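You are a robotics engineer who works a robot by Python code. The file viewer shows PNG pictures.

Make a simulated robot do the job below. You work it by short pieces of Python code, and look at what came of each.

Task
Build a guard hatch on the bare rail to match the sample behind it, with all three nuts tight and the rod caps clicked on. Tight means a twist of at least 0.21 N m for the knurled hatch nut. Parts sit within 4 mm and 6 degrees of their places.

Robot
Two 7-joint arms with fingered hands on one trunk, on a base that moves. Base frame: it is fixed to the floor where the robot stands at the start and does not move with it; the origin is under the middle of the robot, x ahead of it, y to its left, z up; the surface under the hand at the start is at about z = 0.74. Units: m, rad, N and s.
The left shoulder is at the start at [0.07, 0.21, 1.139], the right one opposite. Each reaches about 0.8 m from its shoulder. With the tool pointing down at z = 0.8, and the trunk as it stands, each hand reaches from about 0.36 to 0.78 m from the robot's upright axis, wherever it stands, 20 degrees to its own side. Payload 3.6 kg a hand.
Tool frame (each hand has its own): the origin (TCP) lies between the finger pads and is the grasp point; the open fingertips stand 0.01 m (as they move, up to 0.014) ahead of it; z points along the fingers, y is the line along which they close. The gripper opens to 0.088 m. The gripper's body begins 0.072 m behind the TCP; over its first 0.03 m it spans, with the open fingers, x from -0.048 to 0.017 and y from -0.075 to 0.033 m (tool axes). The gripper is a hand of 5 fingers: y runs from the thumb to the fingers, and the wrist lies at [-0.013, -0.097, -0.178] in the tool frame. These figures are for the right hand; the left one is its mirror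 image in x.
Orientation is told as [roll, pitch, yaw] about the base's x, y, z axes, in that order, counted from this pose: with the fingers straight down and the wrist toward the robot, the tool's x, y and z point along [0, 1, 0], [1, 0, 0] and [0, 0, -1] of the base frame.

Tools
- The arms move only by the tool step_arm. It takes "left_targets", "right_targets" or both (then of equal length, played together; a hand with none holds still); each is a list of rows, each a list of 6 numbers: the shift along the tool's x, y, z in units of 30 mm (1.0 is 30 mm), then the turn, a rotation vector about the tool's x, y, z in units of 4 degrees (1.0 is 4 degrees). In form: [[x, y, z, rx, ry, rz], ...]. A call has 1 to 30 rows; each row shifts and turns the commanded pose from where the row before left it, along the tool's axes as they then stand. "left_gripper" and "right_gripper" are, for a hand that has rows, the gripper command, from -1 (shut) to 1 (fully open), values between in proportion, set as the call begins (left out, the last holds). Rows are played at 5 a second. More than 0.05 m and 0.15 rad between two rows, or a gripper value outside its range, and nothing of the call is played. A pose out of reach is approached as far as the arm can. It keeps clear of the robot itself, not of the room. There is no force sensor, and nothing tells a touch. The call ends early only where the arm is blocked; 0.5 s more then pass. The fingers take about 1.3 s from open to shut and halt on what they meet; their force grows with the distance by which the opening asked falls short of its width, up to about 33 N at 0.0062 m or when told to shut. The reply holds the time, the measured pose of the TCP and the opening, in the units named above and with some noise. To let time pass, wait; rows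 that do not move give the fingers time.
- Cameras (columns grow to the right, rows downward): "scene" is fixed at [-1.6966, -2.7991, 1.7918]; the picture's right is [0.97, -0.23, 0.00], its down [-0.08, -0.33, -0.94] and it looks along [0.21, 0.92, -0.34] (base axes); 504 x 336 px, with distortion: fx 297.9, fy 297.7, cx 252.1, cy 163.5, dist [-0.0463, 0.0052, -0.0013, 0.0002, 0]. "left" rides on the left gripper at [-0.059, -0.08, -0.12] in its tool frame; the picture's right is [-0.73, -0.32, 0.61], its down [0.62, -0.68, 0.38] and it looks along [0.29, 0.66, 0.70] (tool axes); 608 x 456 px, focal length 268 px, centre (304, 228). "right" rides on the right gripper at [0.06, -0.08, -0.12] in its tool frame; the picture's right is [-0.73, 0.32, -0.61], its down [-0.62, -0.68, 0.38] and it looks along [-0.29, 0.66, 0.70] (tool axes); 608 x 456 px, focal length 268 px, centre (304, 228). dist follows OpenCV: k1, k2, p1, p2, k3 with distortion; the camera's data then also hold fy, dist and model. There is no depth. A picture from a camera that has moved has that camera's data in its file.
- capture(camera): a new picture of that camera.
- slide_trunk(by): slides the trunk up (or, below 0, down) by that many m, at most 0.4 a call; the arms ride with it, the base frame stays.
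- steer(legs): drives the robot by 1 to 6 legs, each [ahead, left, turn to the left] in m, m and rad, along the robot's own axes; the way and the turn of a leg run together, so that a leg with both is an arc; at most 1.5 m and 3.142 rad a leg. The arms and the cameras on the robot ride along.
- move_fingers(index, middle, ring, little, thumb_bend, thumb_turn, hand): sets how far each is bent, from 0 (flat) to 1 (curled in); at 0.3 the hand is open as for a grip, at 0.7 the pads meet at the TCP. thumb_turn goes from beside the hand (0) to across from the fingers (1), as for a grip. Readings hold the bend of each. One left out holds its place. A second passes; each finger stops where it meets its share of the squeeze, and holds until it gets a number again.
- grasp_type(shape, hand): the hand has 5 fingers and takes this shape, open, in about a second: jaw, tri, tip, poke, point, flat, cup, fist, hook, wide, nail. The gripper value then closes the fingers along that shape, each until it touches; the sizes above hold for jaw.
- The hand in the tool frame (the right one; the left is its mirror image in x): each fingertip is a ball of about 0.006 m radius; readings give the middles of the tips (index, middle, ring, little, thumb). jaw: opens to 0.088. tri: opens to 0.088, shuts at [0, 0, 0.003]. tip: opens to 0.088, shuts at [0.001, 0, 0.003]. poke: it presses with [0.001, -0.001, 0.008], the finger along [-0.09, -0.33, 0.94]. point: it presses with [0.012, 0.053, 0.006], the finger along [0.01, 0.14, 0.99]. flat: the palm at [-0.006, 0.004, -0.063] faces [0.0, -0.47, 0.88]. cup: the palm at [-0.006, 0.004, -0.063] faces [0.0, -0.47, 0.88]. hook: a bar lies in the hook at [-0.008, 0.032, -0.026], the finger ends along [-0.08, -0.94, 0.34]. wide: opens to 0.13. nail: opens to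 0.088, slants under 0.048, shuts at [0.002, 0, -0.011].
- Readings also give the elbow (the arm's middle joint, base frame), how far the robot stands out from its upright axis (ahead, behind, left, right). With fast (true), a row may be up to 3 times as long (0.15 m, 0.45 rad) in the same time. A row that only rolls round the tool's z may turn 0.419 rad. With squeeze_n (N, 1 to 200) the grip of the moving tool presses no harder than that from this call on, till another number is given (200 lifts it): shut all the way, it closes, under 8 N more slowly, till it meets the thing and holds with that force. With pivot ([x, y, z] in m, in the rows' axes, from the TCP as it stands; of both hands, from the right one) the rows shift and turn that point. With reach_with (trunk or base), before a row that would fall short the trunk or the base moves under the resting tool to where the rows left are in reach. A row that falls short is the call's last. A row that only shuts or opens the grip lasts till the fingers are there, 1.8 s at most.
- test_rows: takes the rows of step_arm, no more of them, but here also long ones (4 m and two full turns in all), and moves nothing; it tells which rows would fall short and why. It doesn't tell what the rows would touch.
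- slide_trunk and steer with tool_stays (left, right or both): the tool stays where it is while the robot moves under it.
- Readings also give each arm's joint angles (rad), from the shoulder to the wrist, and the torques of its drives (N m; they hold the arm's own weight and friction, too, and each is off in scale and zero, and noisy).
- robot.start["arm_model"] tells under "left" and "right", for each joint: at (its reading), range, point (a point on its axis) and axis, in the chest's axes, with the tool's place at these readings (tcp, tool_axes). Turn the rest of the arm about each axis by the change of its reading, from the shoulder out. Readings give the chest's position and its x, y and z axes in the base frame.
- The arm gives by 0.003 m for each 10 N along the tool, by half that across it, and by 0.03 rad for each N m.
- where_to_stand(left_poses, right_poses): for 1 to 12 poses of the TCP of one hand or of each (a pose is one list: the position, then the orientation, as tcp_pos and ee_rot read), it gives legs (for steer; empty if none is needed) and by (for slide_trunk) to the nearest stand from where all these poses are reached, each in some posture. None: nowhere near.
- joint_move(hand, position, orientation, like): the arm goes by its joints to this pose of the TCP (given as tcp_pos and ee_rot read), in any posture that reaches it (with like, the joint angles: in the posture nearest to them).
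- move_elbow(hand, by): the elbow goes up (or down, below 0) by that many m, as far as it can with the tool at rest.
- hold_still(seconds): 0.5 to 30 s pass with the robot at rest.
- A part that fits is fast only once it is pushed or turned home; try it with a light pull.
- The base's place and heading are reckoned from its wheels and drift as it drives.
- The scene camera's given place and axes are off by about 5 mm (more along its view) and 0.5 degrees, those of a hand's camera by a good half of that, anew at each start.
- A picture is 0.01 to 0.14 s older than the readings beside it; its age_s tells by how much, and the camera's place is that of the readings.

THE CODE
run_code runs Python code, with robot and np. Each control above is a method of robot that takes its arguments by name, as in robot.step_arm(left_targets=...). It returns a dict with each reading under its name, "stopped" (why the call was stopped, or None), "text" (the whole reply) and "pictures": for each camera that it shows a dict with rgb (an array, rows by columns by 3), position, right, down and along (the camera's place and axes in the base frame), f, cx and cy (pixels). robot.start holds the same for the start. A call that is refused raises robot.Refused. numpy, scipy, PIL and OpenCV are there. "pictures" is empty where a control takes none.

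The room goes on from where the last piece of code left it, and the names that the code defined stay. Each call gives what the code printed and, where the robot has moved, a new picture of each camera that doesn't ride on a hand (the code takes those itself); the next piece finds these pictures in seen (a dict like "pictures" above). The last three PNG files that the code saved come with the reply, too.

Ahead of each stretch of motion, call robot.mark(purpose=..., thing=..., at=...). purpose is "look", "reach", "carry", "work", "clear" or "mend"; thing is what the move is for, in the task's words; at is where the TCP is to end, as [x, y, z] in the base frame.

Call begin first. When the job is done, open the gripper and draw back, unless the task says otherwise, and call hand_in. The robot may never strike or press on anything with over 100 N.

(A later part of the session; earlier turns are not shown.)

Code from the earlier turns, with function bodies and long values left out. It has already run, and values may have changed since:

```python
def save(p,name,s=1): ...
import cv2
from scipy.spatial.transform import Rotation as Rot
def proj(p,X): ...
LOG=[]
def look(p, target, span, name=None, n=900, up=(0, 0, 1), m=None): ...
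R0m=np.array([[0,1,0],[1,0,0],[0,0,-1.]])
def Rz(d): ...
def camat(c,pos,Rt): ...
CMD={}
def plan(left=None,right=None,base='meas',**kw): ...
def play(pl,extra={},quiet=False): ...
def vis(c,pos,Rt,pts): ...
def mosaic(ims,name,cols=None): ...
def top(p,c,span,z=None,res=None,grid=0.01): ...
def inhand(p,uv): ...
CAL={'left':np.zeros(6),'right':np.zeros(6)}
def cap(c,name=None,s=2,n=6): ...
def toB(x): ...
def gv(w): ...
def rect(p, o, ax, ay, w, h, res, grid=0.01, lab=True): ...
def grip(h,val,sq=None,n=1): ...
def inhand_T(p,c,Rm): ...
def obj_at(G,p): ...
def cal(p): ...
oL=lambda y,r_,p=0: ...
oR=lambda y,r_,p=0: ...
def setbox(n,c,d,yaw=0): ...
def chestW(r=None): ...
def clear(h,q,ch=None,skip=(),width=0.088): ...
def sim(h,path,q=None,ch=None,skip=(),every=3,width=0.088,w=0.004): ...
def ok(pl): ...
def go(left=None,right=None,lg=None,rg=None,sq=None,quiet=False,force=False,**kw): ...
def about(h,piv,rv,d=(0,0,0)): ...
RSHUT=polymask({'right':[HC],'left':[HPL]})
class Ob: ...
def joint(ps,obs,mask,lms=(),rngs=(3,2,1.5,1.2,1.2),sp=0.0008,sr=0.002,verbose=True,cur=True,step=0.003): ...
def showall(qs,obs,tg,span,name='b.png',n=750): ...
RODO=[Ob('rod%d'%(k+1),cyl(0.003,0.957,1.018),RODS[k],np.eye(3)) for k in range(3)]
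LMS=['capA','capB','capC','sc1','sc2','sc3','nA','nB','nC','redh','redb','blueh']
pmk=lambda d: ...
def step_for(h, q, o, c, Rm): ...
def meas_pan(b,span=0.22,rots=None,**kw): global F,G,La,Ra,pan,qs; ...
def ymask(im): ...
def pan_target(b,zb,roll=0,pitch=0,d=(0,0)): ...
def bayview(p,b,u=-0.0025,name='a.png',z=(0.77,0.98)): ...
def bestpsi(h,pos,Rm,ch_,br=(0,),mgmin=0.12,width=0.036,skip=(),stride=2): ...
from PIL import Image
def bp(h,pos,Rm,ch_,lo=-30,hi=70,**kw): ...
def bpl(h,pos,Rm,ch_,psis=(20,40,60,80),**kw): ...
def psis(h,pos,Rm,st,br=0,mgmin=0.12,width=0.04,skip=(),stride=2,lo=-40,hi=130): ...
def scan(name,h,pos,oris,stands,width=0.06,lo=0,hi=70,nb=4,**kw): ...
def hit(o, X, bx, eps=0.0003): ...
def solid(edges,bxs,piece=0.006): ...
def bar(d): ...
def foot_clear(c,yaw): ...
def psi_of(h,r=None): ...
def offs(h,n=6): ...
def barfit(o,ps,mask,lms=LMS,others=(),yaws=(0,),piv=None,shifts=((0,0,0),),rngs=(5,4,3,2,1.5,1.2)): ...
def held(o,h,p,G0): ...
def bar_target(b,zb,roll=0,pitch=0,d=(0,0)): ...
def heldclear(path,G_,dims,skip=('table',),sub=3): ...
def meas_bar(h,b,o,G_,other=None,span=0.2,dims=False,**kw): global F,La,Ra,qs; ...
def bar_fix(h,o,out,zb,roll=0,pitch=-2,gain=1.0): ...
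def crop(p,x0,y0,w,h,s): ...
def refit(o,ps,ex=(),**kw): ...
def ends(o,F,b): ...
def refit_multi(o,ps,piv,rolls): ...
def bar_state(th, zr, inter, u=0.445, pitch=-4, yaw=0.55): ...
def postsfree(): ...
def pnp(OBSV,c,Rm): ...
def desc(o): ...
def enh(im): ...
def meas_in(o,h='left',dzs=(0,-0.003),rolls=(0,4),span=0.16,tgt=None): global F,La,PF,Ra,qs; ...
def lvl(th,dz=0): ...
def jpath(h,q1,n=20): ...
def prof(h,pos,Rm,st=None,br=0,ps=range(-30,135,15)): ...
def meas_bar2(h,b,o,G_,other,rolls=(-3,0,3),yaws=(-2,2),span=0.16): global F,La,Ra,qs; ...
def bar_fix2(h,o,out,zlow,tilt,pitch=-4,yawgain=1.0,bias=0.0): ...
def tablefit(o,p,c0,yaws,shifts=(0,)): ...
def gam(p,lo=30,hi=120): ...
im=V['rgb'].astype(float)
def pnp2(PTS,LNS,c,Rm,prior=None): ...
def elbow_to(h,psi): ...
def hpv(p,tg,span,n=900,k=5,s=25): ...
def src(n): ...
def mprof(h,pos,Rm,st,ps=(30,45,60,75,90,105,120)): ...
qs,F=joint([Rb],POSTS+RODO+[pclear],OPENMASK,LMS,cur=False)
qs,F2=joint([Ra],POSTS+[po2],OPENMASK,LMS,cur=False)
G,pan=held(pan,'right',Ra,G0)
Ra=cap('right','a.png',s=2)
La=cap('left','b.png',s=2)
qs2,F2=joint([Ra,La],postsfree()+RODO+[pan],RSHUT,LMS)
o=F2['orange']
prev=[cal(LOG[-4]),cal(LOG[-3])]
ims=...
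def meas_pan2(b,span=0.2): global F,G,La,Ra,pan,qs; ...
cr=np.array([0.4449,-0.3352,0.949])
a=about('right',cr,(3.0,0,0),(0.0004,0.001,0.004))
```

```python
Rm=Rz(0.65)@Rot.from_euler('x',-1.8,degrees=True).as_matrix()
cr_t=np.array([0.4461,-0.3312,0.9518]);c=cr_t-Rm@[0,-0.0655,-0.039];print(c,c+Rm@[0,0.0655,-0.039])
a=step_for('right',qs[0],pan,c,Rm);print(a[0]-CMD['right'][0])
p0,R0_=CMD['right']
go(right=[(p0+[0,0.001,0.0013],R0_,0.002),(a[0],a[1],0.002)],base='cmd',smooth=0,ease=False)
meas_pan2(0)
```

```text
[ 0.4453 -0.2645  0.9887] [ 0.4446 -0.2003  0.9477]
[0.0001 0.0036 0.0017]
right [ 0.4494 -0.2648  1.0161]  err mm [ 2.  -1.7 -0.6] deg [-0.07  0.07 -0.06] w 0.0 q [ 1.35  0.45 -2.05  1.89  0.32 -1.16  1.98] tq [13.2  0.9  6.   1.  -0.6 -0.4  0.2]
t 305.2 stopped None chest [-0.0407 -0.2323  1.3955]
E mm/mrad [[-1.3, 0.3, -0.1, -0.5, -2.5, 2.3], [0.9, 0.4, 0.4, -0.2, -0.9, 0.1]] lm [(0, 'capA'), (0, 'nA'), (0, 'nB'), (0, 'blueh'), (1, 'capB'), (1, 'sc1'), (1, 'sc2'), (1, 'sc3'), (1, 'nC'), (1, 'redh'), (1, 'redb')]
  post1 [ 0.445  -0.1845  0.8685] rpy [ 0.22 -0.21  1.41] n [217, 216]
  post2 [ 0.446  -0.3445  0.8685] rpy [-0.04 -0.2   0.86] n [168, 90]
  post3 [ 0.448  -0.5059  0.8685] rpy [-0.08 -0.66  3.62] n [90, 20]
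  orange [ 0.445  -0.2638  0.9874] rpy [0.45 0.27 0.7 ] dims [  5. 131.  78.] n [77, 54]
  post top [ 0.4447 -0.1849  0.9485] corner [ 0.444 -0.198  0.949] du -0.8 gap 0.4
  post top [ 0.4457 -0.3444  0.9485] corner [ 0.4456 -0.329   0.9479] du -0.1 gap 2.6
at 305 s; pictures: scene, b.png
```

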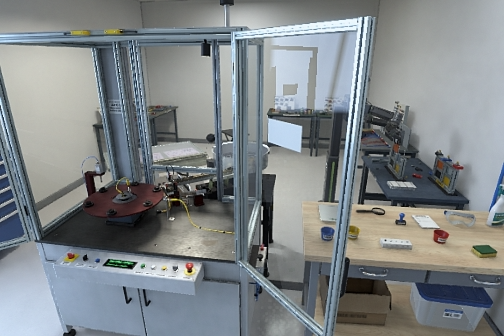

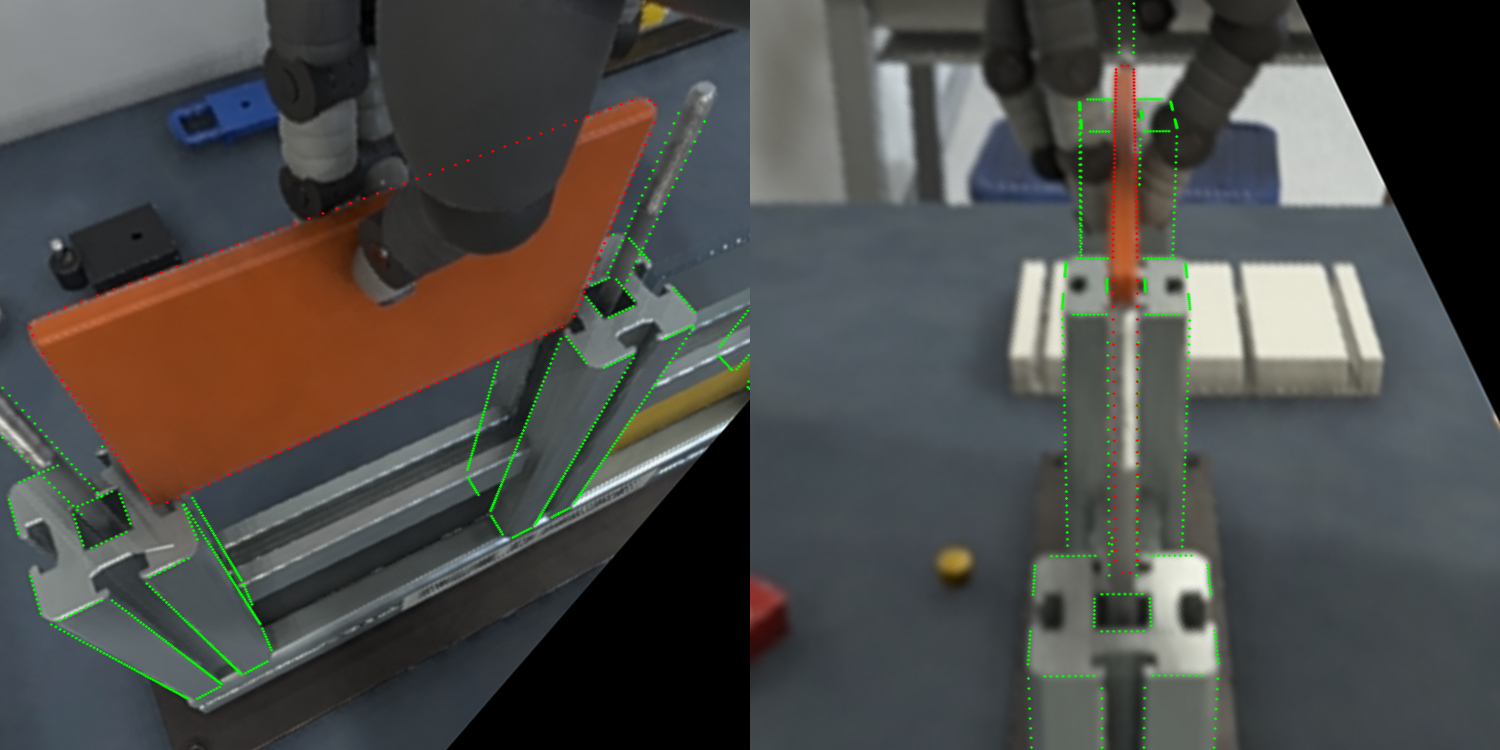

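```python
robot.mark(purpose='carry',thing='orange panel',at=toB((0.4475,-0.264,0.943)))
p0,R0_=CMD['right']
go(right=[(p0+[0.0005,-0.0012,-0.0005],R0_,0.0015),(p0+[0.0005,-0.0015,-0.007],R0_,0.0035)],base='cmd',smooth=0,ease=False)
meas_pan2(0)
```

```text
right [ 0.4492 -0.2677  1.0094]  err mm [ 1.4 -3.2 -0.4] deg [-0.12  0.06  0.03] w 0.0 q [ 1.34  0.45 -2.05  1.87  0.31 -1.15  1.98] tq [12.4  0.4  6.1  0.9 -0.8 -0.4  0.3]
t 306.2 stopped None chest [-0.0406 -0.2323  1.3955]
E mm/mrad [[-2.2, -0.9, 0.2, 0.3, -2.1, 0.2], [0.7, 0.3, 0.6, -0.5, -0.5, -0.1]] lm [(0, 'capA'), (0, 'nA'), (0, 'nB'), (0, 'blueh'), (1, 'capB'), (1, 'sc1'), (1, 'sc2'), (1, 'sc3'), (1, 'nC'), (1, 'redh'), (1, 'redb')]
  post1 [ 0.4451 -0.1849  0.8685] rpy [ 0.12 -0.21  1.57] n [218, 216]
  post2 [ 0.4458 -0.3433  0.8685] rpy [0.91 0.46 1.17] n [168, 92]
  post3 [ 0.4484 -0.5064  0.8685] rpy [-0.01 -0.34  1.81] n [88, 9]
  orange [ 0.4457 -0.2657  0.9806] rpy [0.53 0.72 1.27] dims [  5. 131.  78.] n [76, 48]
  post top [ 0.4448 -0.1851  0.9485] corner [ 0.4437 -0.1998  0.9422] du -1.1 gap 1.9
  post top [ 0.4465 -0.3445  0.9485] corner [ 0.4466 -0.3308  0.941 ] du 0.1 gap 0.9
at 306 s; pictures: scene, b.png
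```

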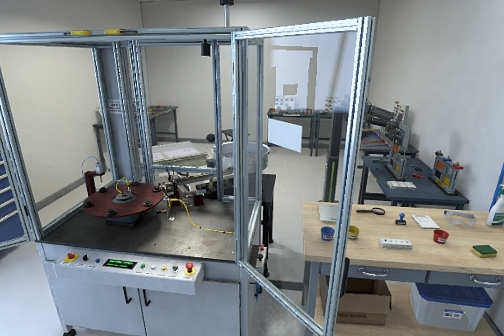

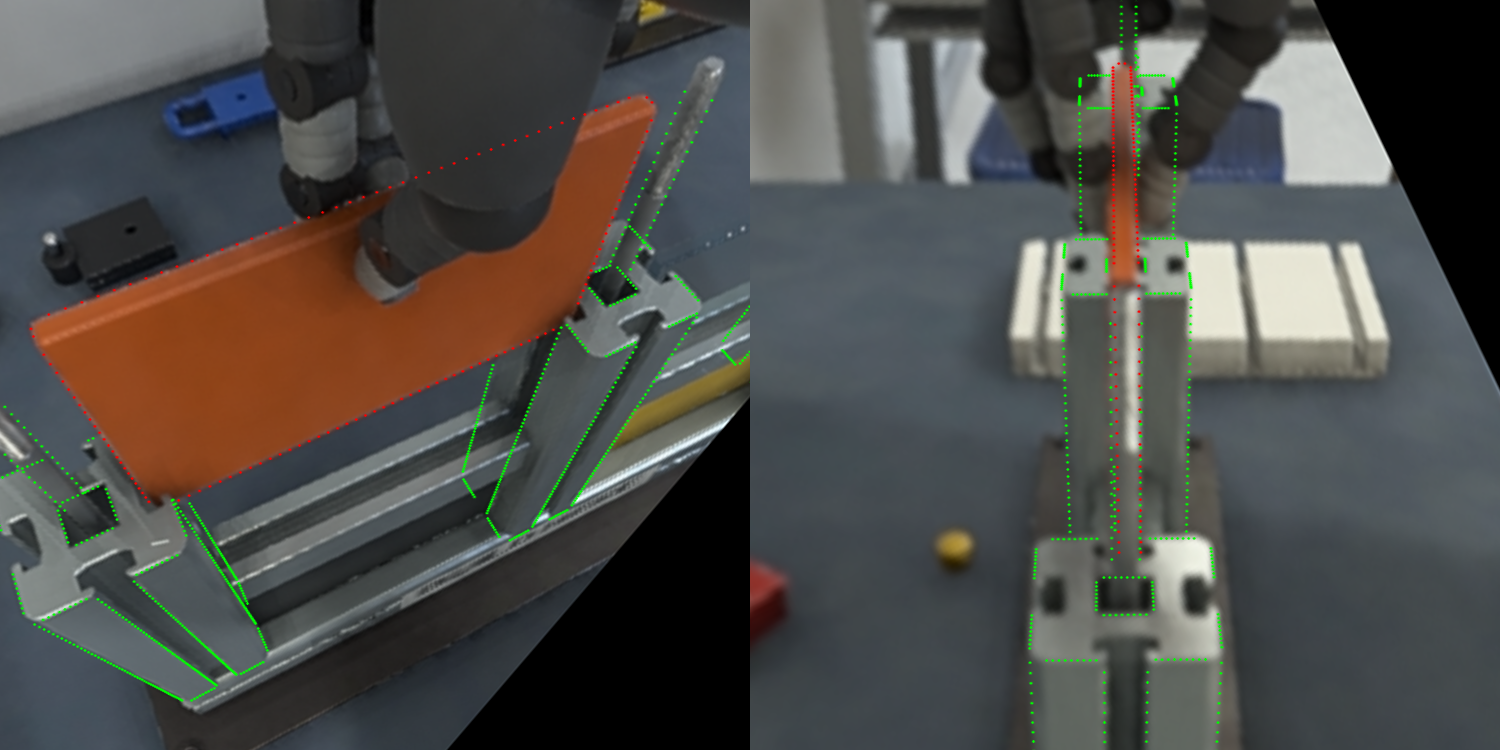

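```python
a=step_for('right',qs[0],pan,*pan_target(0,0.9315,d=(0.0003,0)))
pl=plan(right=[(a[0],a[1],0.006),(a[0]-[0,0,0.0485],a[1],0.012)],base='cmd',smooth=0);assert ok(pl)
sim('right',pl['right'],every=0,width=0.0)
play(pl)
meas_pan2(0)
```

```text
worst [((0.024, 'kn', 7), 'rod2'), ((0.044, 'fing', 7), 'post2'), ((0.044, 'fing', 8), 'post1'), ((0.061, 'fing', 1), 'rod1')]
right [ 0.4477 -0.2638  0.9511]  err mm [ 0.7 -0.3 -0.1] deg [0.07 0.1  0.11] w 0.0 q [ 1.22  0.39 -2.09  1.71  0.19 -1.1   2.05] tq [12.2  1.1  5.7  0.9 -0.8 -0.4  0.3]
t 308.3 stopped None chest [-0.0407 -0.2323  1.3951]
E mm/mrad [[-0.5, -0.2, 1.2, 0.8, -0.6, -1.2], [0.9, 0.1, 0.5, -0.6, -0.6, 0.2]] lm [(0, 'capA'), (0, 'sc1'), (0, 'nA'), (0, 'nB'), (0, 'blueh'), (1, 'capB'), (1, 'sc1'), (1, 'sc2'), (1, 'sc3'), (1, 'nC'), (1, 'redh'), (1, 'redb')]
  post1 [ 0.445  -0.1852  0.8685] rpy [ 0.12 -0.22  1.62] n [206, 216]
  post2 [ 0.4465 -0.3456  0.8685] rpy [-0.44 -0.39  0.99] n [158, 51]
  post3 [ 0.4482 -0.5071  0.8685] rpy [ 0.78 -0.4   3.11] n [53, 5]
  orange [ 0.4446 -0.2646  0.9232] rpy [ 0.04 -0.03  0.81] dims [  5. 131.  78.] n [49, 23]
  post top [ 0.4448 -0.1854  0.9485] corner [ 0.4437 -0.199   0.8842] du -1.1 gap 0.9
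  post top [ 0.446  -0.345   0.9485] corner [ 0.4455 -0.33    0.8841] du -0.4 gap 2.2
at 308 s; pictures: scene, b.png
```

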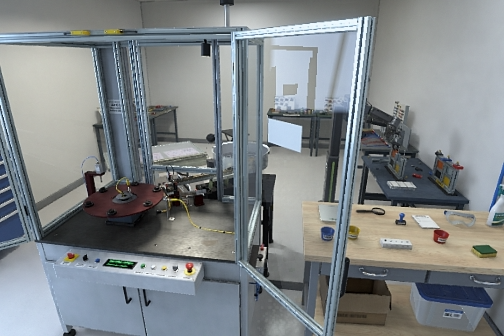

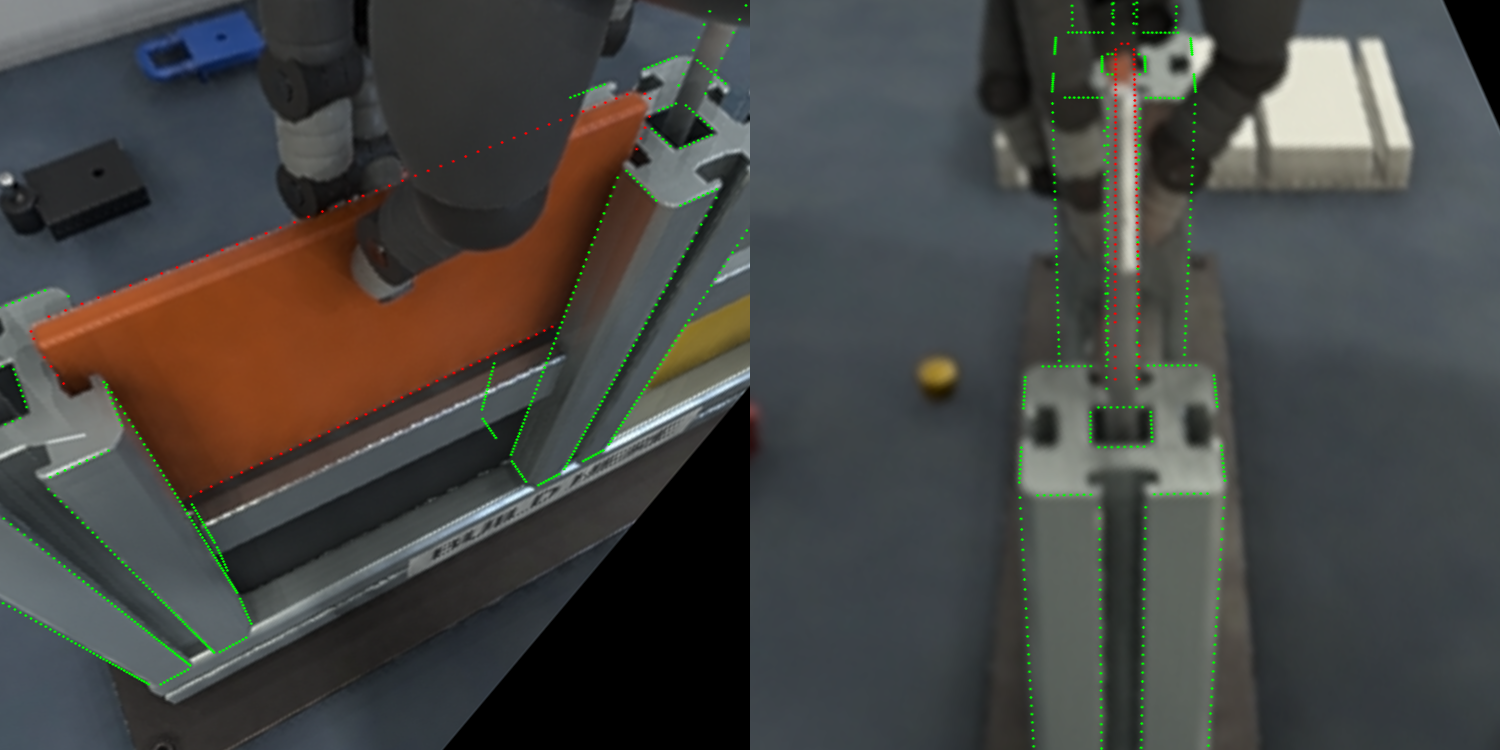

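```python
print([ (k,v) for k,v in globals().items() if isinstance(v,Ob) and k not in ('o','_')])
q=qs[0]
im=rect(q,np.array([0.47,-0.20,0.880]),np.array([0,-1,0]),np.array([-1,0,0]),0.13,0.05,0.0001,grid=0.005)
save(im,'a.png') if isinstance(im,dict) else Image.fromarray(im).save('a.png')
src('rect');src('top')
```

```text
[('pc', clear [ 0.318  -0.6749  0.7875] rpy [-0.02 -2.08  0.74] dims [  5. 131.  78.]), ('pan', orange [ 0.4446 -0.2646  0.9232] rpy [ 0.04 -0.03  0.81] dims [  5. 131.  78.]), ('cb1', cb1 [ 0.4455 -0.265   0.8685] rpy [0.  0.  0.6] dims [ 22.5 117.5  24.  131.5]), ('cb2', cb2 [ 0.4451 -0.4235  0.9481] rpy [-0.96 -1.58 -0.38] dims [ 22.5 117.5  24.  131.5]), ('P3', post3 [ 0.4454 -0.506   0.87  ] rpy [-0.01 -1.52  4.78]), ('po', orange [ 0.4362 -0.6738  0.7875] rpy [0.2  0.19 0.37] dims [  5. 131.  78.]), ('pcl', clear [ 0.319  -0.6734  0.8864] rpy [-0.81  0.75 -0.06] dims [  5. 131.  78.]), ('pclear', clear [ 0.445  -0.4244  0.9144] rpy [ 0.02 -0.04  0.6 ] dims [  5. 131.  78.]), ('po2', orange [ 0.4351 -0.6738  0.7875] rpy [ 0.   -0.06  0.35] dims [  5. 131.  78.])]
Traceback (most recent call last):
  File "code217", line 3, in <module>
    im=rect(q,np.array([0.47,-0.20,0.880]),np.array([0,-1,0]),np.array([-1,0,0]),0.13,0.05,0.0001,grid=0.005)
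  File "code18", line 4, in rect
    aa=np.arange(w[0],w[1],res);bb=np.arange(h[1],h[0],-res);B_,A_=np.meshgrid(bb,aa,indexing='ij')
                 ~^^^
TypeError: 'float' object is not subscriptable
at 308 s; pictures: none, as the robot has not moved
```

```python
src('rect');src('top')
im=top(qs[0],(0.445,-0.265),0.14,z=0.8803,grid=0.005)
Image.fromarray(im if not isinstance(im,dict) else im['rgb']).save('a.png')
```

```text
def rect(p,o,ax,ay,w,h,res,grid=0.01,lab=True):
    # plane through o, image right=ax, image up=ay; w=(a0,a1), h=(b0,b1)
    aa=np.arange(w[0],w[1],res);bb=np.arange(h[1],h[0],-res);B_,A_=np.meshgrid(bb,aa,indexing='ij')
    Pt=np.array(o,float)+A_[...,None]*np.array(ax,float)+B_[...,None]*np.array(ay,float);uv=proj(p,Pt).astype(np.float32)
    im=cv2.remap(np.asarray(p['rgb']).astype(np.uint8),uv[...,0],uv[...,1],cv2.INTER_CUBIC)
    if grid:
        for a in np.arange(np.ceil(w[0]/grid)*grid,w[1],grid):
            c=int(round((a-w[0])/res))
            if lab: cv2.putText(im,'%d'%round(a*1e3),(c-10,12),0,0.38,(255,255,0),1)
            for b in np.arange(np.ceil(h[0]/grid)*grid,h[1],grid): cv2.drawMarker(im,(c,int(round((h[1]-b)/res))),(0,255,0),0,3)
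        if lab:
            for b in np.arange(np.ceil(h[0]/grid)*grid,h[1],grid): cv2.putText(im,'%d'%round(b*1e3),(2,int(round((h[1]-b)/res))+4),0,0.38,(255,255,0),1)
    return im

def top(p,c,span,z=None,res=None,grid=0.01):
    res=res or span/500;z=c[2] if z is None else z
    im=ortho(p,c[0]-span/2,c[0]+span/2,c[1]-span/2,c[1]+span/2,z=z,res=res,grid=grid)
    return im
at 308 s; pictures: a.png
```

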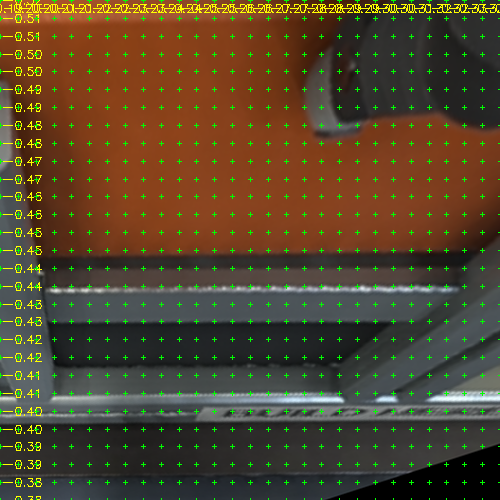

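```python
p0,R0_=CMD['right']
go(right=[(p0+[0.0005,0,-0.0105],R0_,0.004)],base='cmd',smooth=0,ease=False)
meas_pan2(0)
```

```text
right [ 0.4497 -0.265   0.9433]  err mm [ 2.2 -1.4  2.6] deg [0.08 0.01 0.11] w 0.0 q [ 1.2   0.38 -2.09  1.68  0.17 -1.09  2.05] tq [ 9.7  0.6  4.   0.3 -0.1 -0.3  0.1]
t 309.3 stopped None chest [-0.0415 -0.2315  1.395 ]
E mm/mrad [[-1.9, 0.2, 0.4, 0.1, -1.2, -1.1], [0.6, 0.0, 0.7, 1.2, 0.4, 0.5]] lm [(0, 'capA'), (0, 'sc1'), (0, 'nA'), (0, 'nB'), (0, 'blueh'), (1, 'capB'), (1, 'sc1'), (1, 'sc2'), (1, 'sc3'), (1, 'nC'), (1, 'redh'), (1, 'redb')]
  post1 [ 0.4452 -0.1852  0.8685] rpy [ 0.13 -0.21  1.68] n [199, 217]
  post2 [ 0.4468 -0.3452  0.8685] rpy [-0.42 -0.19  0.96] n [166, 58]
  post3 [ 0.4479 -0.5066  0.8685] rpy [0.6  2.54 5.75] n [33, 17]
  orange [ 0.4452 -0.2625  0.9155] rpy [ 1.02 -0.75  0.81] dims [  5. 131.  78.] n [47, 23]
  post top [ 0.4449 -0.1854  0.9485] corner [ 0.4448 -0.1963  0.8777] du -0.1 gap -1.9
  post top [ 0.4466 -0.3447  0.9485] corner [ 0.4466 -0.3273  0.8754] du 0.1 gap 4.6
at 309 s; pictures: scene, b.png
```

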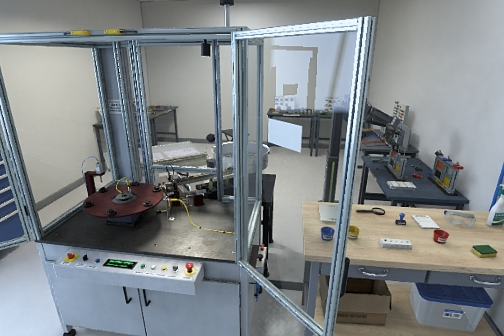

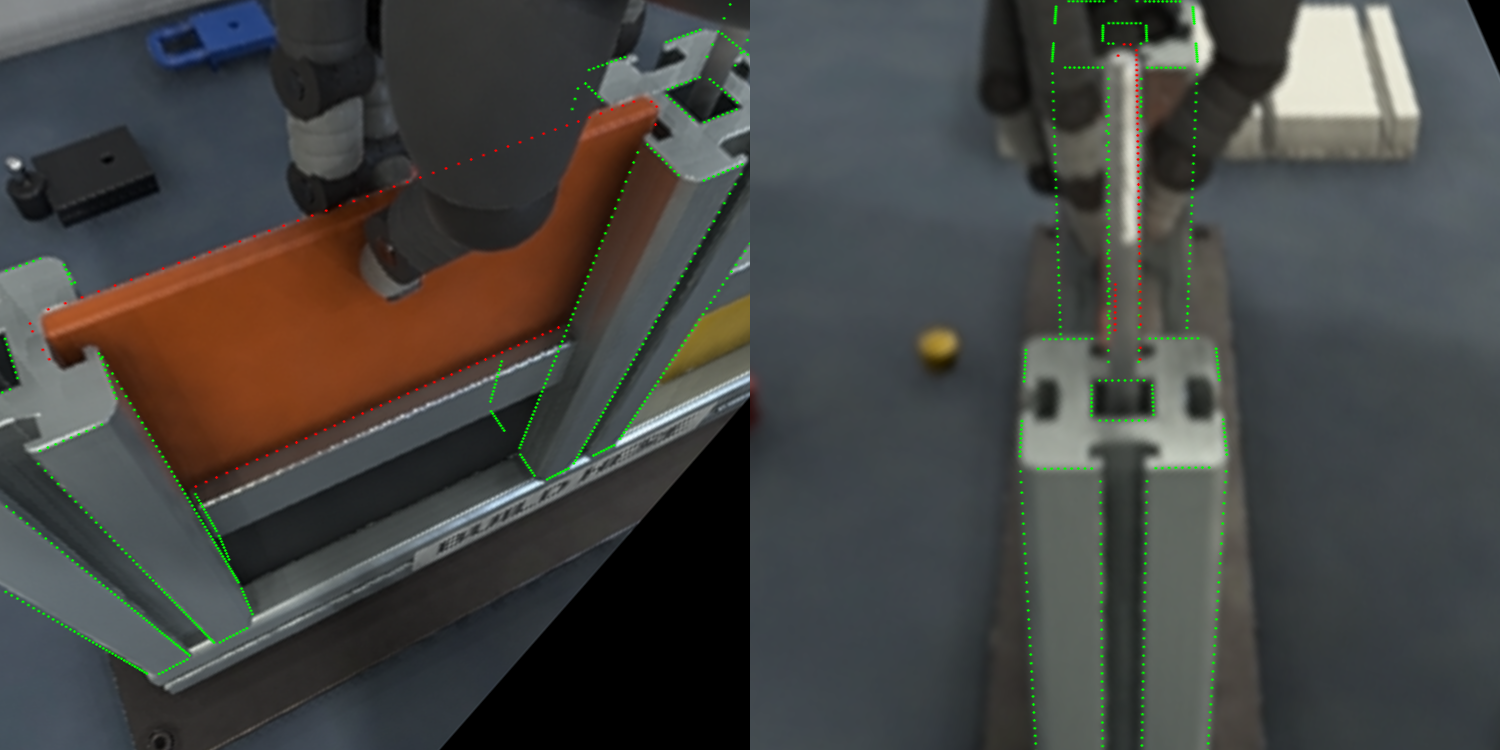

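```python
setbox('pan_o2',(0.4449,-0.2649,0.915),(0.005,0.131,0.079))
H3=[np.array([0.487+d,-0.034,0.776]) for d in (-0.16,0,0.16)]
best=[]
for p in LOG:
    if p['cam'] not in CAL: continue
    q=cal(p)
    for j,X in enumerate(H3):
        d=X-q['position'];dist=np.linalg.norm(d)
        if d@q['along']<0.05: continue
        uv=proj(q,X)
        if not(15<uv[0]<593 and 15<uv[1]<441) or inhand(q,uv): continue
        side=abs(np.degrees(np.arctan2(d[1],-d[2])));tilt=np.degrees(np.arccos(-d[2]/dist))
        best.append((dist/(np.cos(np.radians(tilt))+0.01)*(1+side/30),p['id'],j,round(dist,3),round(side),round(tilt),p['cam']))
best.sort();seen_=[];ims=[]
for b in best:
    q=cal(LOG[b[1]])
    if any(np.linalg.norm(q['position']-s)<0.02 and j==b[2] for s,j in seen_): continue
    seen_.append((q['position'],b[2]));print(b)
    im=rect(q,H3[b[2]],(0,-1,0),(1,0,0),(-0.03,0.03),(-0.03,0.03),0.00015,grid=0.01);cv2.putText(im,'%d h%d'%(b[1],b[2]),(20,40),0,0.6,(255,0,0),2);ims.append(im)
    if len(ims)==9: break
mosaic(ims,'a.png',3)
```

```text
(np.float64(0.5350218319958226), 187, 1, np.float64(0.379), 12, 13, 'left')
(np.float64(0.5450959225566214), 85, 1, np.float64(0.44), 7, 12, 'left')
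(np.float64(0.5654260024144885), 11, 1, np.float64(0.519), 2, 15, 'left')
(np.float64(0.6716298773937951), 0, 1, np.float64(0.518), 8, 13, 'left')
(np.float64(0.6815405689346319), 187, 2, np.float64(0.428), 12, 31, 'left')
(np.float64(0.6829933963832037), 85, 2, np.float64(0.493), 7, 29, 'left')
(np.float64(0.7566622672077344), 48, 2, np.float64(0.373), 9, 51, 'left')
(np.float64(0.7968932606217777), 22, 1, np.float64(0.52), 15, 15, 'left')
(np.float64(0.8023513966521593), 0, 2, np.float64(0.566), 8, 27, 'left')
at 309 s; pictures: a.png
```

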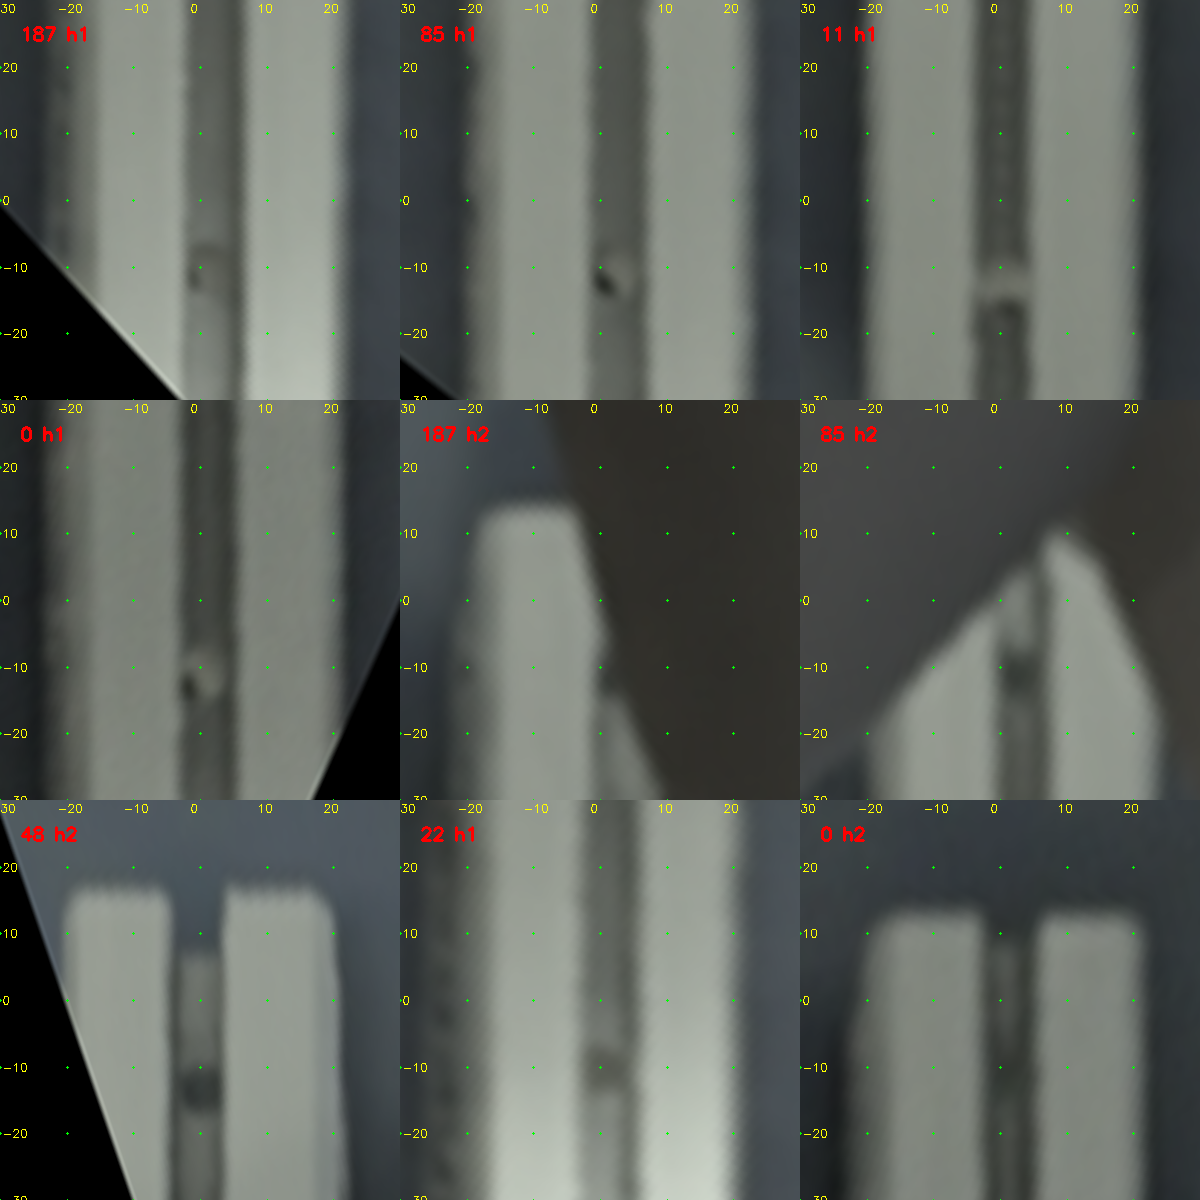

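```python
import linecache,re
ks=sorted([k for k in linecache.cache if re.fullmatch(r'code\d+',k)],key=lambda k:int(k[4:]))
st=chestW()[0];print(st)
print('left over rail',mprof('left',(0.476,-0.036,1.02),oL(-90,0,0),tuple(st)))
for z in (1.3,1.25,1.2): print('left pick',z,mprof('left',(0.476,-0.036,0.7635),oL(-90,0,0),(st[0],st[1],z)))
print('left hover',mprof('left',(0.4458,-0.3447,1.055),oL(0.6,0,0),tuple(st)))
for s2 in [(-0.08,-0.23),(-0.08,-0.34),(-0.10,-0.36),(-0.12,-0.36)]: print('left hover',s2,mprof('left',(0.4458,-0.3447,1.055),oL(0.6,0,0),s2+(1.40,)),'| right join',mprof('right',(0.447,-0.48,1.055),oR(0.6,0,0),s2+(1.40,)),'| r20',mprof('right',(0.447,-0.48,1.055),oR(0.6,20,0),s2+(1.40,)))
for pos,o in [((0.50,-0.62,1.03),(28,42,5)),((0.46,-0.62,1.03),(28,42,5)),((0.44,-0.60,1.02),(15,40,10)),((0.42,-0.58,1.02),(0,40,10))]:
    print(pos,o,mprof('right',pos,oR(*o),tuple(st)),camat('right',np.array(pos),oR(*o))['position'])
    vis('right',np.array(pos),oR(*o),dict(r1=(0.4446,-0.185,1.024),r2=(0.4458,-0.345,1.024),r3=(0.447,-0.505,1.024),e=(0.447,-0.527,1.07),p3=(0.447,-0.505,0.9485)))
vis('left',np.array((0.4458,-0.3447,1.055)),oL(0.6,0,0),dict(r1=(0.4446,-0.185,1.024),r1b=(0.4446,-0.185,0.99),r2=(0.4458,-0.345,1.0),r3=(0.447,-0.505,1.0),eL=(0.425,-0.165,1.03),eR=(0.447,-0.525,1.07),h3=(0.447,-0.505,1.07),m=(0.447,-0.45,1.07)))
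```

```text
[-0.0393 -0.2303  1.395 ]
left over rail -0.24 -0.08  0.09  0.27  0.40  0.55  0.31
left pick 1.3  0.13  0.21  0.30  0.38  0.44  0.46  0.13
left pick 1.25 -0.01  0.11  0.24  0.37  0.46  0.56  0.22
left pick 1.2 -0.12  0.02  0.18  0.33  0.44  0.58  0.27
left hover -0.19 -0.19 -0.15 -0.07  0.01  0.14  0.24
left hover (-0.08, -0.23) -0.08 -0.07 -0.03  0.04  0.11  0.23  0.23 | right join  0.03  0.12  0.22  0.34  0.44  0.58  0.21 | r20  0.15  0.30  0.47  0.65  0.74  0.74  0.22
left hover (-0.08, -0.34) -0.12 -0.10 -0.05  0.04  0.12  0.24  0.35 | right join -0.04  0.01  0.09  0.19  0.27  0.40  0.27 | r20  0.17  0.29  0.42  0.55  0.66  0.62  0.25
left hover (-0.1, -0.36) -0.07 -0.05  0.00  0.09  0.17  0.30  0.35 | right join -0.02  0.03  0.10  0.20  0.28  0.41  0.30 | r20  0.19  0.30  0.42  0.55  0.66  0.62  0.28
left hover (-0.12, -0.36) -0.03 -0.01  0.05  0.13  0.21  0.34  0.36 | right join  0.01  0.06  0.13  0.23  0.32  0.45  0.32 | r20  0.21  0.32  0.45  0.58  0.68  0.64  0.30
(0.5, -0.62, 1.03) (28, 42, 5) out [ 0.4379 -0.6942  1.1524]
right {'r1': 'ok(57,122)', 'r2': 'ok(84,160)', 'r3': 'ok(135,233)', 'e': 'ok(115,191)', 'p3': 'ok(170,295)'}
(0.46, -0.62, 1.03) (28, 42, 5) -0.22 -0.12 -0.03  0.05  0.11  0.14 -0.15 [ 0.3979 -0.6942  1.1524]
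right {'r1': 'ok(90,115)', 'r2': 'ok(125,149)', 'r3': 'ok(188,210)', 'e': 'ok(183,168)', 'p3': 'ok(210,272)'}
(0.44, -0.6, 1.02) (15, 40, 10) -0.01  0.16  0.31  0.46  0.43  0.07 -0.24 [ 0.3514 -0.6567  1.1353]
right {'r1': 'ok(20,123)', 'r2': 'ok(85,157)', 'r3': 'ok(195,212)', 'e': 'ok(205,160)', 'p3': 'ok(210,283)'}
(0.42, -0.58, 1.02) (0, 40, 10)  0.21  0.41  0.61  0.81  0.60  0.03  0.13 [ 0.3198 -0.6118  1.1353]
right {'r1': 'out(-79,147)', 'r2': 'ok(42,178)', 'r3': 'ok(209,220)', 'e': 'ok(229,164)', 'p3': 'ok(222,291)'}
left {'r1': 'ok(191,396)', 'r1b': 'ok(224,394)', 'r2': 'ok(356,297)', 'r3': 'ok(588,135)', 'eL': 'ok(169,435)', 'eR': 'out(678,-36)', 'h3': 'out(614,14)', 'm': 'ok(473,126)'}
at 309 s; pictures: none, as the robot has not moved
```

```python
setbox('toprail',(0.476,-0.036,0.7605),(0.362,0.04,0.04))
p0,R0_=CMD['right']
wr=[(p0+[0,0,0.04],R0_),((0.49,-0.285,1.04),oR(1,12,6)),((0.505,-0.40,1.055),oR(4,20,7)),((0.485,-0.54,1.06),oR(8,26,8)),((0.46,-0.615,1.055),oR(10,30,8))]
wl=[((0.50,-0.03,1.01),oL(-40,34,4)),((0.476,-0.036,0.945),oL(-90,0,0))]
pl=plan(left=wl,right=wr,base='cmd',v=0.04,smooth=0.02);print(len(pl['right']),ok(pl))
qr=sim('right',pl['right'],every=3,width=0.034,skip=('pan_o2','cb_l'));ql=sim('left',pl['left'],every=3,width=0.066)
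ch=chestW();c2=(ch[0]-[0,0,0.105],ch[1]);print(clear('right',qr,c2,width=0.034)[:2],clear('left',ql,c2,width=0.066)[:2])
vis('left',np.array((0.476,-0.036,0.84)),oL(-90,0,0),dict(near=(0.296,-0.036,0.78),h0=(0.316,-0.036,0.78),mid=(0.476,-0.036,0.78),h2=(0.636,-0.036,0.78),far=(0.656,-0.036,0.78)))
```

```text
14 True
0 [ 0.448 -0.264  0.941] q [ 1.15  0.4  -2.04  1.67  0.15 -1.09  2.01] err 0.000 elbow [ 0.29 -0.53  1.26] (0.024, 'rod2', 'kn')
3 [ 0.474 -0.278  1.018] q [ 1.23  0.56 -1.86  1.82  0.3  -1.04  1.81] err 0.000 elbow [ 0.28 -0.58  1.3 ] (0.052, 'rod2', 'thumb')
6 [ 0.501 -0.375  1.052] q [ 1.25  0.9  -1.79  1.84  0.43 -0.63  1.59] err 0.000 elbow [ 0.23 -0.66  1.32] (0.041, 'rod2', 'thumb')
9 [ 0.492 -0.492  1.058] q [ 1.47  1.15 -2.08  1.73  0.89 -0.13  1.14] err 0.000 elbow [ 0.18 -0.71  1.37] (0.03, 'rod3', 'thumb')
12 [ 0.464 -0.603  1.056] q [ 1.74  1.21 -2.53  1.46  0.34  0.43  1.72] err 0.000 elbow [ 0.16 -0.72  1.39] (0.092, 'rod3', 'fing')
13 [ 0.46  -0.615  1.055] q [ 1.68  1.24 -2.46  1.42  0.25  0.48  1.78] err 0.000 elbow [ 0.15 -0.72  1.39] (0.102, 'rod3', 'fing')
worst [((0.024, 'kn', 0), 'rod2'), ((0.03, 'thumb', 9), 'rod3'), ((0.044, 'fing', 0), 'post1'), ((0.044, 'fing', 0), 'post2')]
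0 [ 0.507 -0.031  1.021] q [ 0.58  0.66 -0.61  1.14  1.84 -1.03 -0.48] err 0.000 elbow [0.19 0.16 1.2 ] (0.151, 'post1', 'fing')
3 [ 0.5   -0.03   1.009] q [ 0.66  0.64 -0.69  1.08  1.77 -1.13 -0.63] err 0.000 elbow [0.2  0.15 1.2 ] (0.134, 'post1', 'fing')
6 [ 0.492 -0.032  0.989] q [ 0.71  0.62 -0.78  1.04  1.75 -1.18 -0.93] err 0.000 elbow [0.22 0.14 1.21] (0.112, 'post1', 'fing')
9 [ 0.484 -0.034  0.968] q [ 0.74  0.61 -0.89  1.05  1.71 -1.18 -1.19] err 0.000 elbow [0.22 0.14 1.21] (0.093, 'post1', 'fing')
12 [ 0.477 -0.036  0.947] q [ 0.76  0.62 -1.    1.1   1.66 -1.14 -1.41] err 0.000 elbow [0.22 0.14 1.21] (0.084, 'post1', 'fing')
13 [ 0.476 -0.036  0.945] q [ 0.76  0.62 -1.01  1.1   1.65 -1.14 -1.43] err 0.000 elbow [0.22 0.14 1.21] (0.084, 'post1', 'fing')
worst [((0.084, 'fing', 12), 'post1'), ((0.103, 'fing', 12), 'rod1'), ((0.119, 'fing', 13), 'pan_o2'), ((0.141, 'fing', 13), 'cb_l')]
[(0.075, 'post3', 'fing'), (0.095, 'rod3', 'fing')] [(0.056, 'toprail', 'fing'), (0.084, 'post1', 'fing')]
left {'near': 'out(624,114)', 'h0': 'ok(585,141)', 'mid': 'ok(359,298)', 'h2': 'ok(219,395)', 'far': 'ok(206,405)'}
at 309 s; pictures: scene
```

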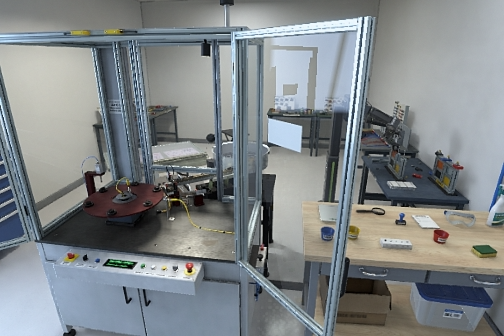

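```python
PT=dict(r1=(0.4446,-0.185,1.024),r2=(0.4458,-0.345,1.024),r3=(0.447,-0.505,1.024),e=(0.447,-0.527,1.07),p3=(0.447,-0.505,0.9485))
for pos,o in [((0.44,-0.60,1.03),(45,10,0)),((0.44,-0.60,1.03),(35,15,10)),((0.42,-0.60,1.03),(30,20,20)),((0.40,-0.58,1.02),(25,10,20)),((0.37,-0.56,1.02),(20,10,25)),((0.36,-0.52,1.0),(10,10,30))]:
    print(pos,o,mprof('right',pos,oR(*o),(-0.10,-0.34,1.40)),'| now',mprof('right',np.array(pos)+[0.02,-0.02,0],oR(*o),(-0.04,-0.23,1.40)),camat('right',np.array(pos),oR(*o))['position'])
    vis('right',np.array(pos),oR(*o),PT)
```

```text
(0.44, -0.6, 1.03) (45, 10, 0) -0.02  0.14  0.31  0.49  0.63  0.77  0.36 | now -0.16 -0.01  0.15  0.32  0.44  0.58  0.25 [ 0.3576 -0.6289  1.1593]
right {'r1': 'out(172,-60)', 'r2': 'ok(205,25)', 'r3': 'ok(255,158)', 'e': 'ok(294,134)', 'p3': 'ok(228,213)'}
(0.44, -0.6, 1.03) (35, 15, 10)  0.14  0.32  0.50  0.69  0.83  0.52 -0.09 | now -0.04  0.12  0.29  0.45  0.56  0.35 -0.05 [ 0.3425 -0.6359  1.1464]
right {'r1': 'out(100,-9)', 'r2': 'ok(149,62)', 'r3': 'ok(228,175)', 'e': 'ok(266,141)', 'p3': 'ok(205,239)'}
(0.42, -0.6, 1.03) (30, 20, 20)  0.25  0.44  0.64  0.82  0.59  0.02  0.14 | now  0.00  0.17  0.34  0.49  0.45  0.08 -0.23 [ 0.3089 -0.647   1.1289]
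right {'r1': 'ok(92,53)', 'r2': 'ok(148,107)', 'r3': 'ok(236,193)', 'e': 'ok(274,155)', 'p3': 'ok(213,260)'}
(0.4, -0.58, 1.02) (25, 10, 20)  0.45  0.64  0.74  0.74  0.74  0.74  0.32 | now  0.20  0.40  0.61  0.81  0.75  0.19  0.09 [ 0.2769 -0.5956  1.1146]
right {'r1': 'out(60,-21)', 'r2': 'ok(147,66)', 'r3': 'ok(263,183)', 'e': 'ok(317,153)', 'p3': 'ok(223,247)'}
(0.37, -0.56, 1.02) (20, 10, 25)  0.59  0.59  0.59  0.59  0.59  0.59  0.37 | now  0.31  0.53  0.73  0.70  0.69 -0.26  0.19 [ 0.2387 -0.5675  1.1039]
right {'r1': 'ok(61,2)', 'r2': 'ok(163,91)', 'r3': 'ok(287,199)', 'e': 'ok(339,172)', 'p3': 'ok(245,259)'}
(0.36, -0.52, 1.0) (10, 10, 30)  0.55  0.55  0.55  0.55  0.55  0.55  0.31 | now  0.59  0.61  0.61  0.61  0.61  0.49  0.36 [ 0.2226 -0.5057  1.0726]
right {'r1': 'out(16,-20)', 'r2': 'ok(168,93)', 'r3': 'hand(319,206)', 'e': 'hand(375,177)', 'p3': 'ok(272,269)'}
at 309 s; pictures: none, as the robot has not moved
```

```python
wr=[(p0+[0,0,0.04],R0_),((0.485,-0.285,1.04),oR(2,10,6)),((0.495,-0.40,1.052),oR(10,11,7)),((0.48,-0.53,1.055),oR(22,12,9)),((0.43,-0.615,1.035),oR(35,12,12))]
pl=plan(left=wl,right=wr,base='cmd',v=0.04,smooth=0.02);print(len(pl['right']),ok(pl))
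qr=sim('right',pl['right'],every=2,width=0.034,skip=('pan_o2','cb_l'));ql=sim('left',pl['left'],every=0,width=0.066)
print(clear('right',qr,c2,width=0.034)[:2],clear('left',ql,c2,width=0.066)[:2])
vis('right',np.array(wr[-1][0]),wr[-1][1],PT)
```

```text
15 True
0 [ 0.448 -0.264  0.941] q [ 1.15  0.4  -2.04  1.67  0.15 -1.09  2.01] err 0.000 elbow [ 0.29 -0.53  1.26] (0.024, 'rod2', 'kn')
2 [ 0.453 -0.267  0.985] q [ 1.18  0.48 -1.93  1.79  0.22 -1.14  1.88] err 0.000 elbow [ 0.29 -0.56  1.28] (0.029, 'rod2', 'kn')
4 [ 0.483 -0.295  1.037] q [ 1.26  0.63 -1.83  1.85  0.36 -0.98  1.72] err 0.000 elbow [ 0.28 -0.6   1.31] (0.039, 'rod2', 'thumb')
6 [ 0.492 -0.364  1.048] q [ 1.28  0.85 -1.82  1.88  0.42 -0.75  1.52] err 0.000 elbow [ 0.24 -0.65  1.33] (0.029, 'rod2', 'thumb')
8 [ 0.491 -0.438  1.053] q [ 1.33  1.05 -1.87  1.84  0.59 -0.46  1.23] err 0.000 elbow [ 0.2  -0.69  1.35] (0.059, 'rod3', 'thumb')
10 [ 0.482 -0.511  1.054] q [ 1.67  1.12 -2.34  1.73  1.18 -0.08  0.63] err 0.000 elbow [ 0.18 -0.71  1.39] (0.023, 'rod3', 'thumb')
12 [ 0.453 -0.576  1.044] q [ 1.8   1.18 -2.57  1.59  0.25  0.31  1.42] err 0.013 elbow [ 0.16 -0.72  1.4 ] (0.057, 'rod3', 'fing')
14 [ 0.43  -0.615  1.035] q [ 1.63  1.28 -2.4   1.46  0.02  0.53  1.47] err 0.000 elbow [ 0.14 -0.73  1.38] (0.084, 'rod3', 'fing')
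worst [((0.02, 'thumb', 5), 'rod2'), ((0.023, 'thumb', 10), 'rod3'), ((0.044, 'fing', 0), 'post1'), ((0.044, 'fing', 0), 'post2')]
worst [((0.084, 'fing', 13), 'post1'), ((0.103, 'fing', 13), 'rod1'), ((0.119, 'fing', 14), 'pan_o2'), ((0.141, 'fing', 14), 'cb_l')]
[(0.065, 'post3', 'fing'), (0.082, 'rod3', 'fing')] [(0.056, 'toprail', 'fing'), (0.084, 'post1', 'fing')]
right {'r1': 'out(102,-16)', 'r2': 'ok(151,55)', 'r3': 'ok(227,165)', 'e': 'ok(266,134)', 'p3': 'ok(201,227)'}
at 309 s; pictures: scene
```

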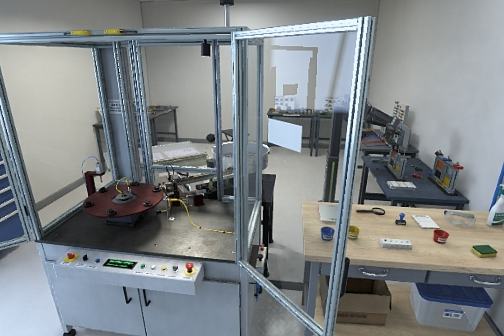

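```python
robot.mark(purpose='clear',thing='orange panel',at=toB((0.43,-0.615,1.035)))
grip('right',gv(0.034))
Rb=cap('right')
p0,R0_=CMD['right']
wr1=[(p0+[0,0,0.04],R0_),((0.485,-0.285,1.04),oR(2,10,6)),((0.495,-0.42,1.052),oR(12,11,8))]
go(right=wr1,base='cmd',v=0.04,smooth=0.02)
Rc=cap('right')
prof('right',*CMD['right']);print(psi_of('right'))
elbow_to('right',62)
wr2=[((0.48,-0.53,1.055),oR(22,12,9)),((0.43,-0.615,1.035),oR(35,12,12))]
pl=plan(left=wl,right=wr2,base='cmd',v=0.04,smooth=0.02);print(len(pl['right']),ok(pl))
qr=sim('right',pl['right'],every=2,width=0.034);
save(Rb,'a.png',2);save(Rc,'b.png',2)
```

```text
right [ 0.4479 -0.2651  0.9408]  err mm [ 0.4 -1.5  0.1] deg [0.08 0.12 0.11] w 0.0335 q [ 1.19  0.38 -2.09  1.68  0.17 -1.08  2.06] tq [12.3  0.4  5.3  1.4 -0.6 -0.5  0.3]
t 310.9 stopped None chest [-0.0404 -0.2318  1.3953]
[[0.0071, 0.023, 0.0034], [-0.0066, 0.0229, 0.0032], [-0.021, -0.0064, -0.0473], [-0.0296, -0.0072, -0.053], [-0.0004, -0.0238, 0.0021]] [0.55, 0.55, 0.96, 0.97, 0.55, 1.0]
right [ 0.4972 -0.4215  1.0511]  err mm [ 2.2 -1.5 -0.9] deg [ 0.12 -0.15 -0.06] w 0.0338 q [ 1.57  0.93 -2.19  1.85  0.32 -0.46  1.67] tq [11.2  0.2  6.4  0.2 -0.4 -0.2  0.3]
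t 313.7 stopped None chest [-0.0406 -0.2323  1.3949]
-30:-0.06 -15:-0.01 0:0.07 15:0.17 30:0.26 45:0.39 60:0.53 75:0.66 90:0.66 105:0.66 120:0.23
(0, 116, 0.33)
right [ 0.4972 -0.4222  1.0513]  err mm [ 2.2 -2.2 -0.7] deg [ 0.12  0.03 -0.03] w 0.0338 q [ 0.46  0.84 -0.73  1.85  0.67 -0.85  0.61] tq [ 9.4  5.   6.   3.6 -0.2  0.2  0.2]
t 315.8 stopped None chest [-0.0405 -0.2334  1.3966]
(0, 64, 0.57)
14 True
0 [ 0.495 -0.42   1.052] q [ 0.46  0.84 -0.73  1.85  0.67 -0.85  0.61] err 0.000 elbow [ 0.15 -0.66  1.21] (0.076, 'rod3', 'thumb')
2 [ 0.492 -0.443  1.053] q [ 0.46  0.91 -0.73  1.83  0.79 -0.78  0.52] err 0.000 elbow [ 0.14 -0.67  1.23] (0.054, 'rod3', 'thumb')
4 [ 0.487 -0.479  1.054] q [ 0.46  1.02 -0.75  1.79  1.01 -0.67  0.33] err 0.000 elbow [ 0.13 -0.69  1.25] (0.027, 'rod3', 'thumb')
6 [ 0.481 -0.515  1.054] q [ 0.47  1.11 -0.76  1.72  1.29 -0.59  0.05] err 0.000 elbow [ 0.12 -0.71  1.27] (0.025, 'rod3', 'thumb')
8 [ 0.468 -0.549  1.05 ] q [ 0.42  1.18 -0.74  1.66  1.62 -0.56 -0.31] err 0.000 elbow [ 0.1  -0.72  1.28] (0.046, 'rod3', 'fing')
10 [ 0.451 -0.58   1.043] q [ 0.31  1.21 -0.65  1.58  1.91 -0.61 -0.68] err 0.000 elbow [ 0.09 -0.72  1.29] (0.056, 'rod3', 'fing')
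12 [ 0.433 -0.61   1.036] q [ 0.2   1.21 -0.52  1.49  2.1  -0.72 -0.96] err 0.000 elbow [ 0.08 -0.72  1.28] (0.079, 'rod3', 'fing')
13 [ 0.43  -0.615  1.035] q [ 0.18  1.21 -0.49  1.47  2.11 -0.75 -1.  ] err 0.000 elbow [ 0.08 -0.72  1.28] (0.084, 'rod3', 'fing')
worst [((0.022, 'thumb', 5), 'rod3'), ((0.077, 'thumb', 0), 'rod2'), ((0.093, 'thumb', 0), 'pan_c'), ((0.096, 'thumb', 4), 'post3')]
at 316 s; pictures: scene, a.png, b.png
```

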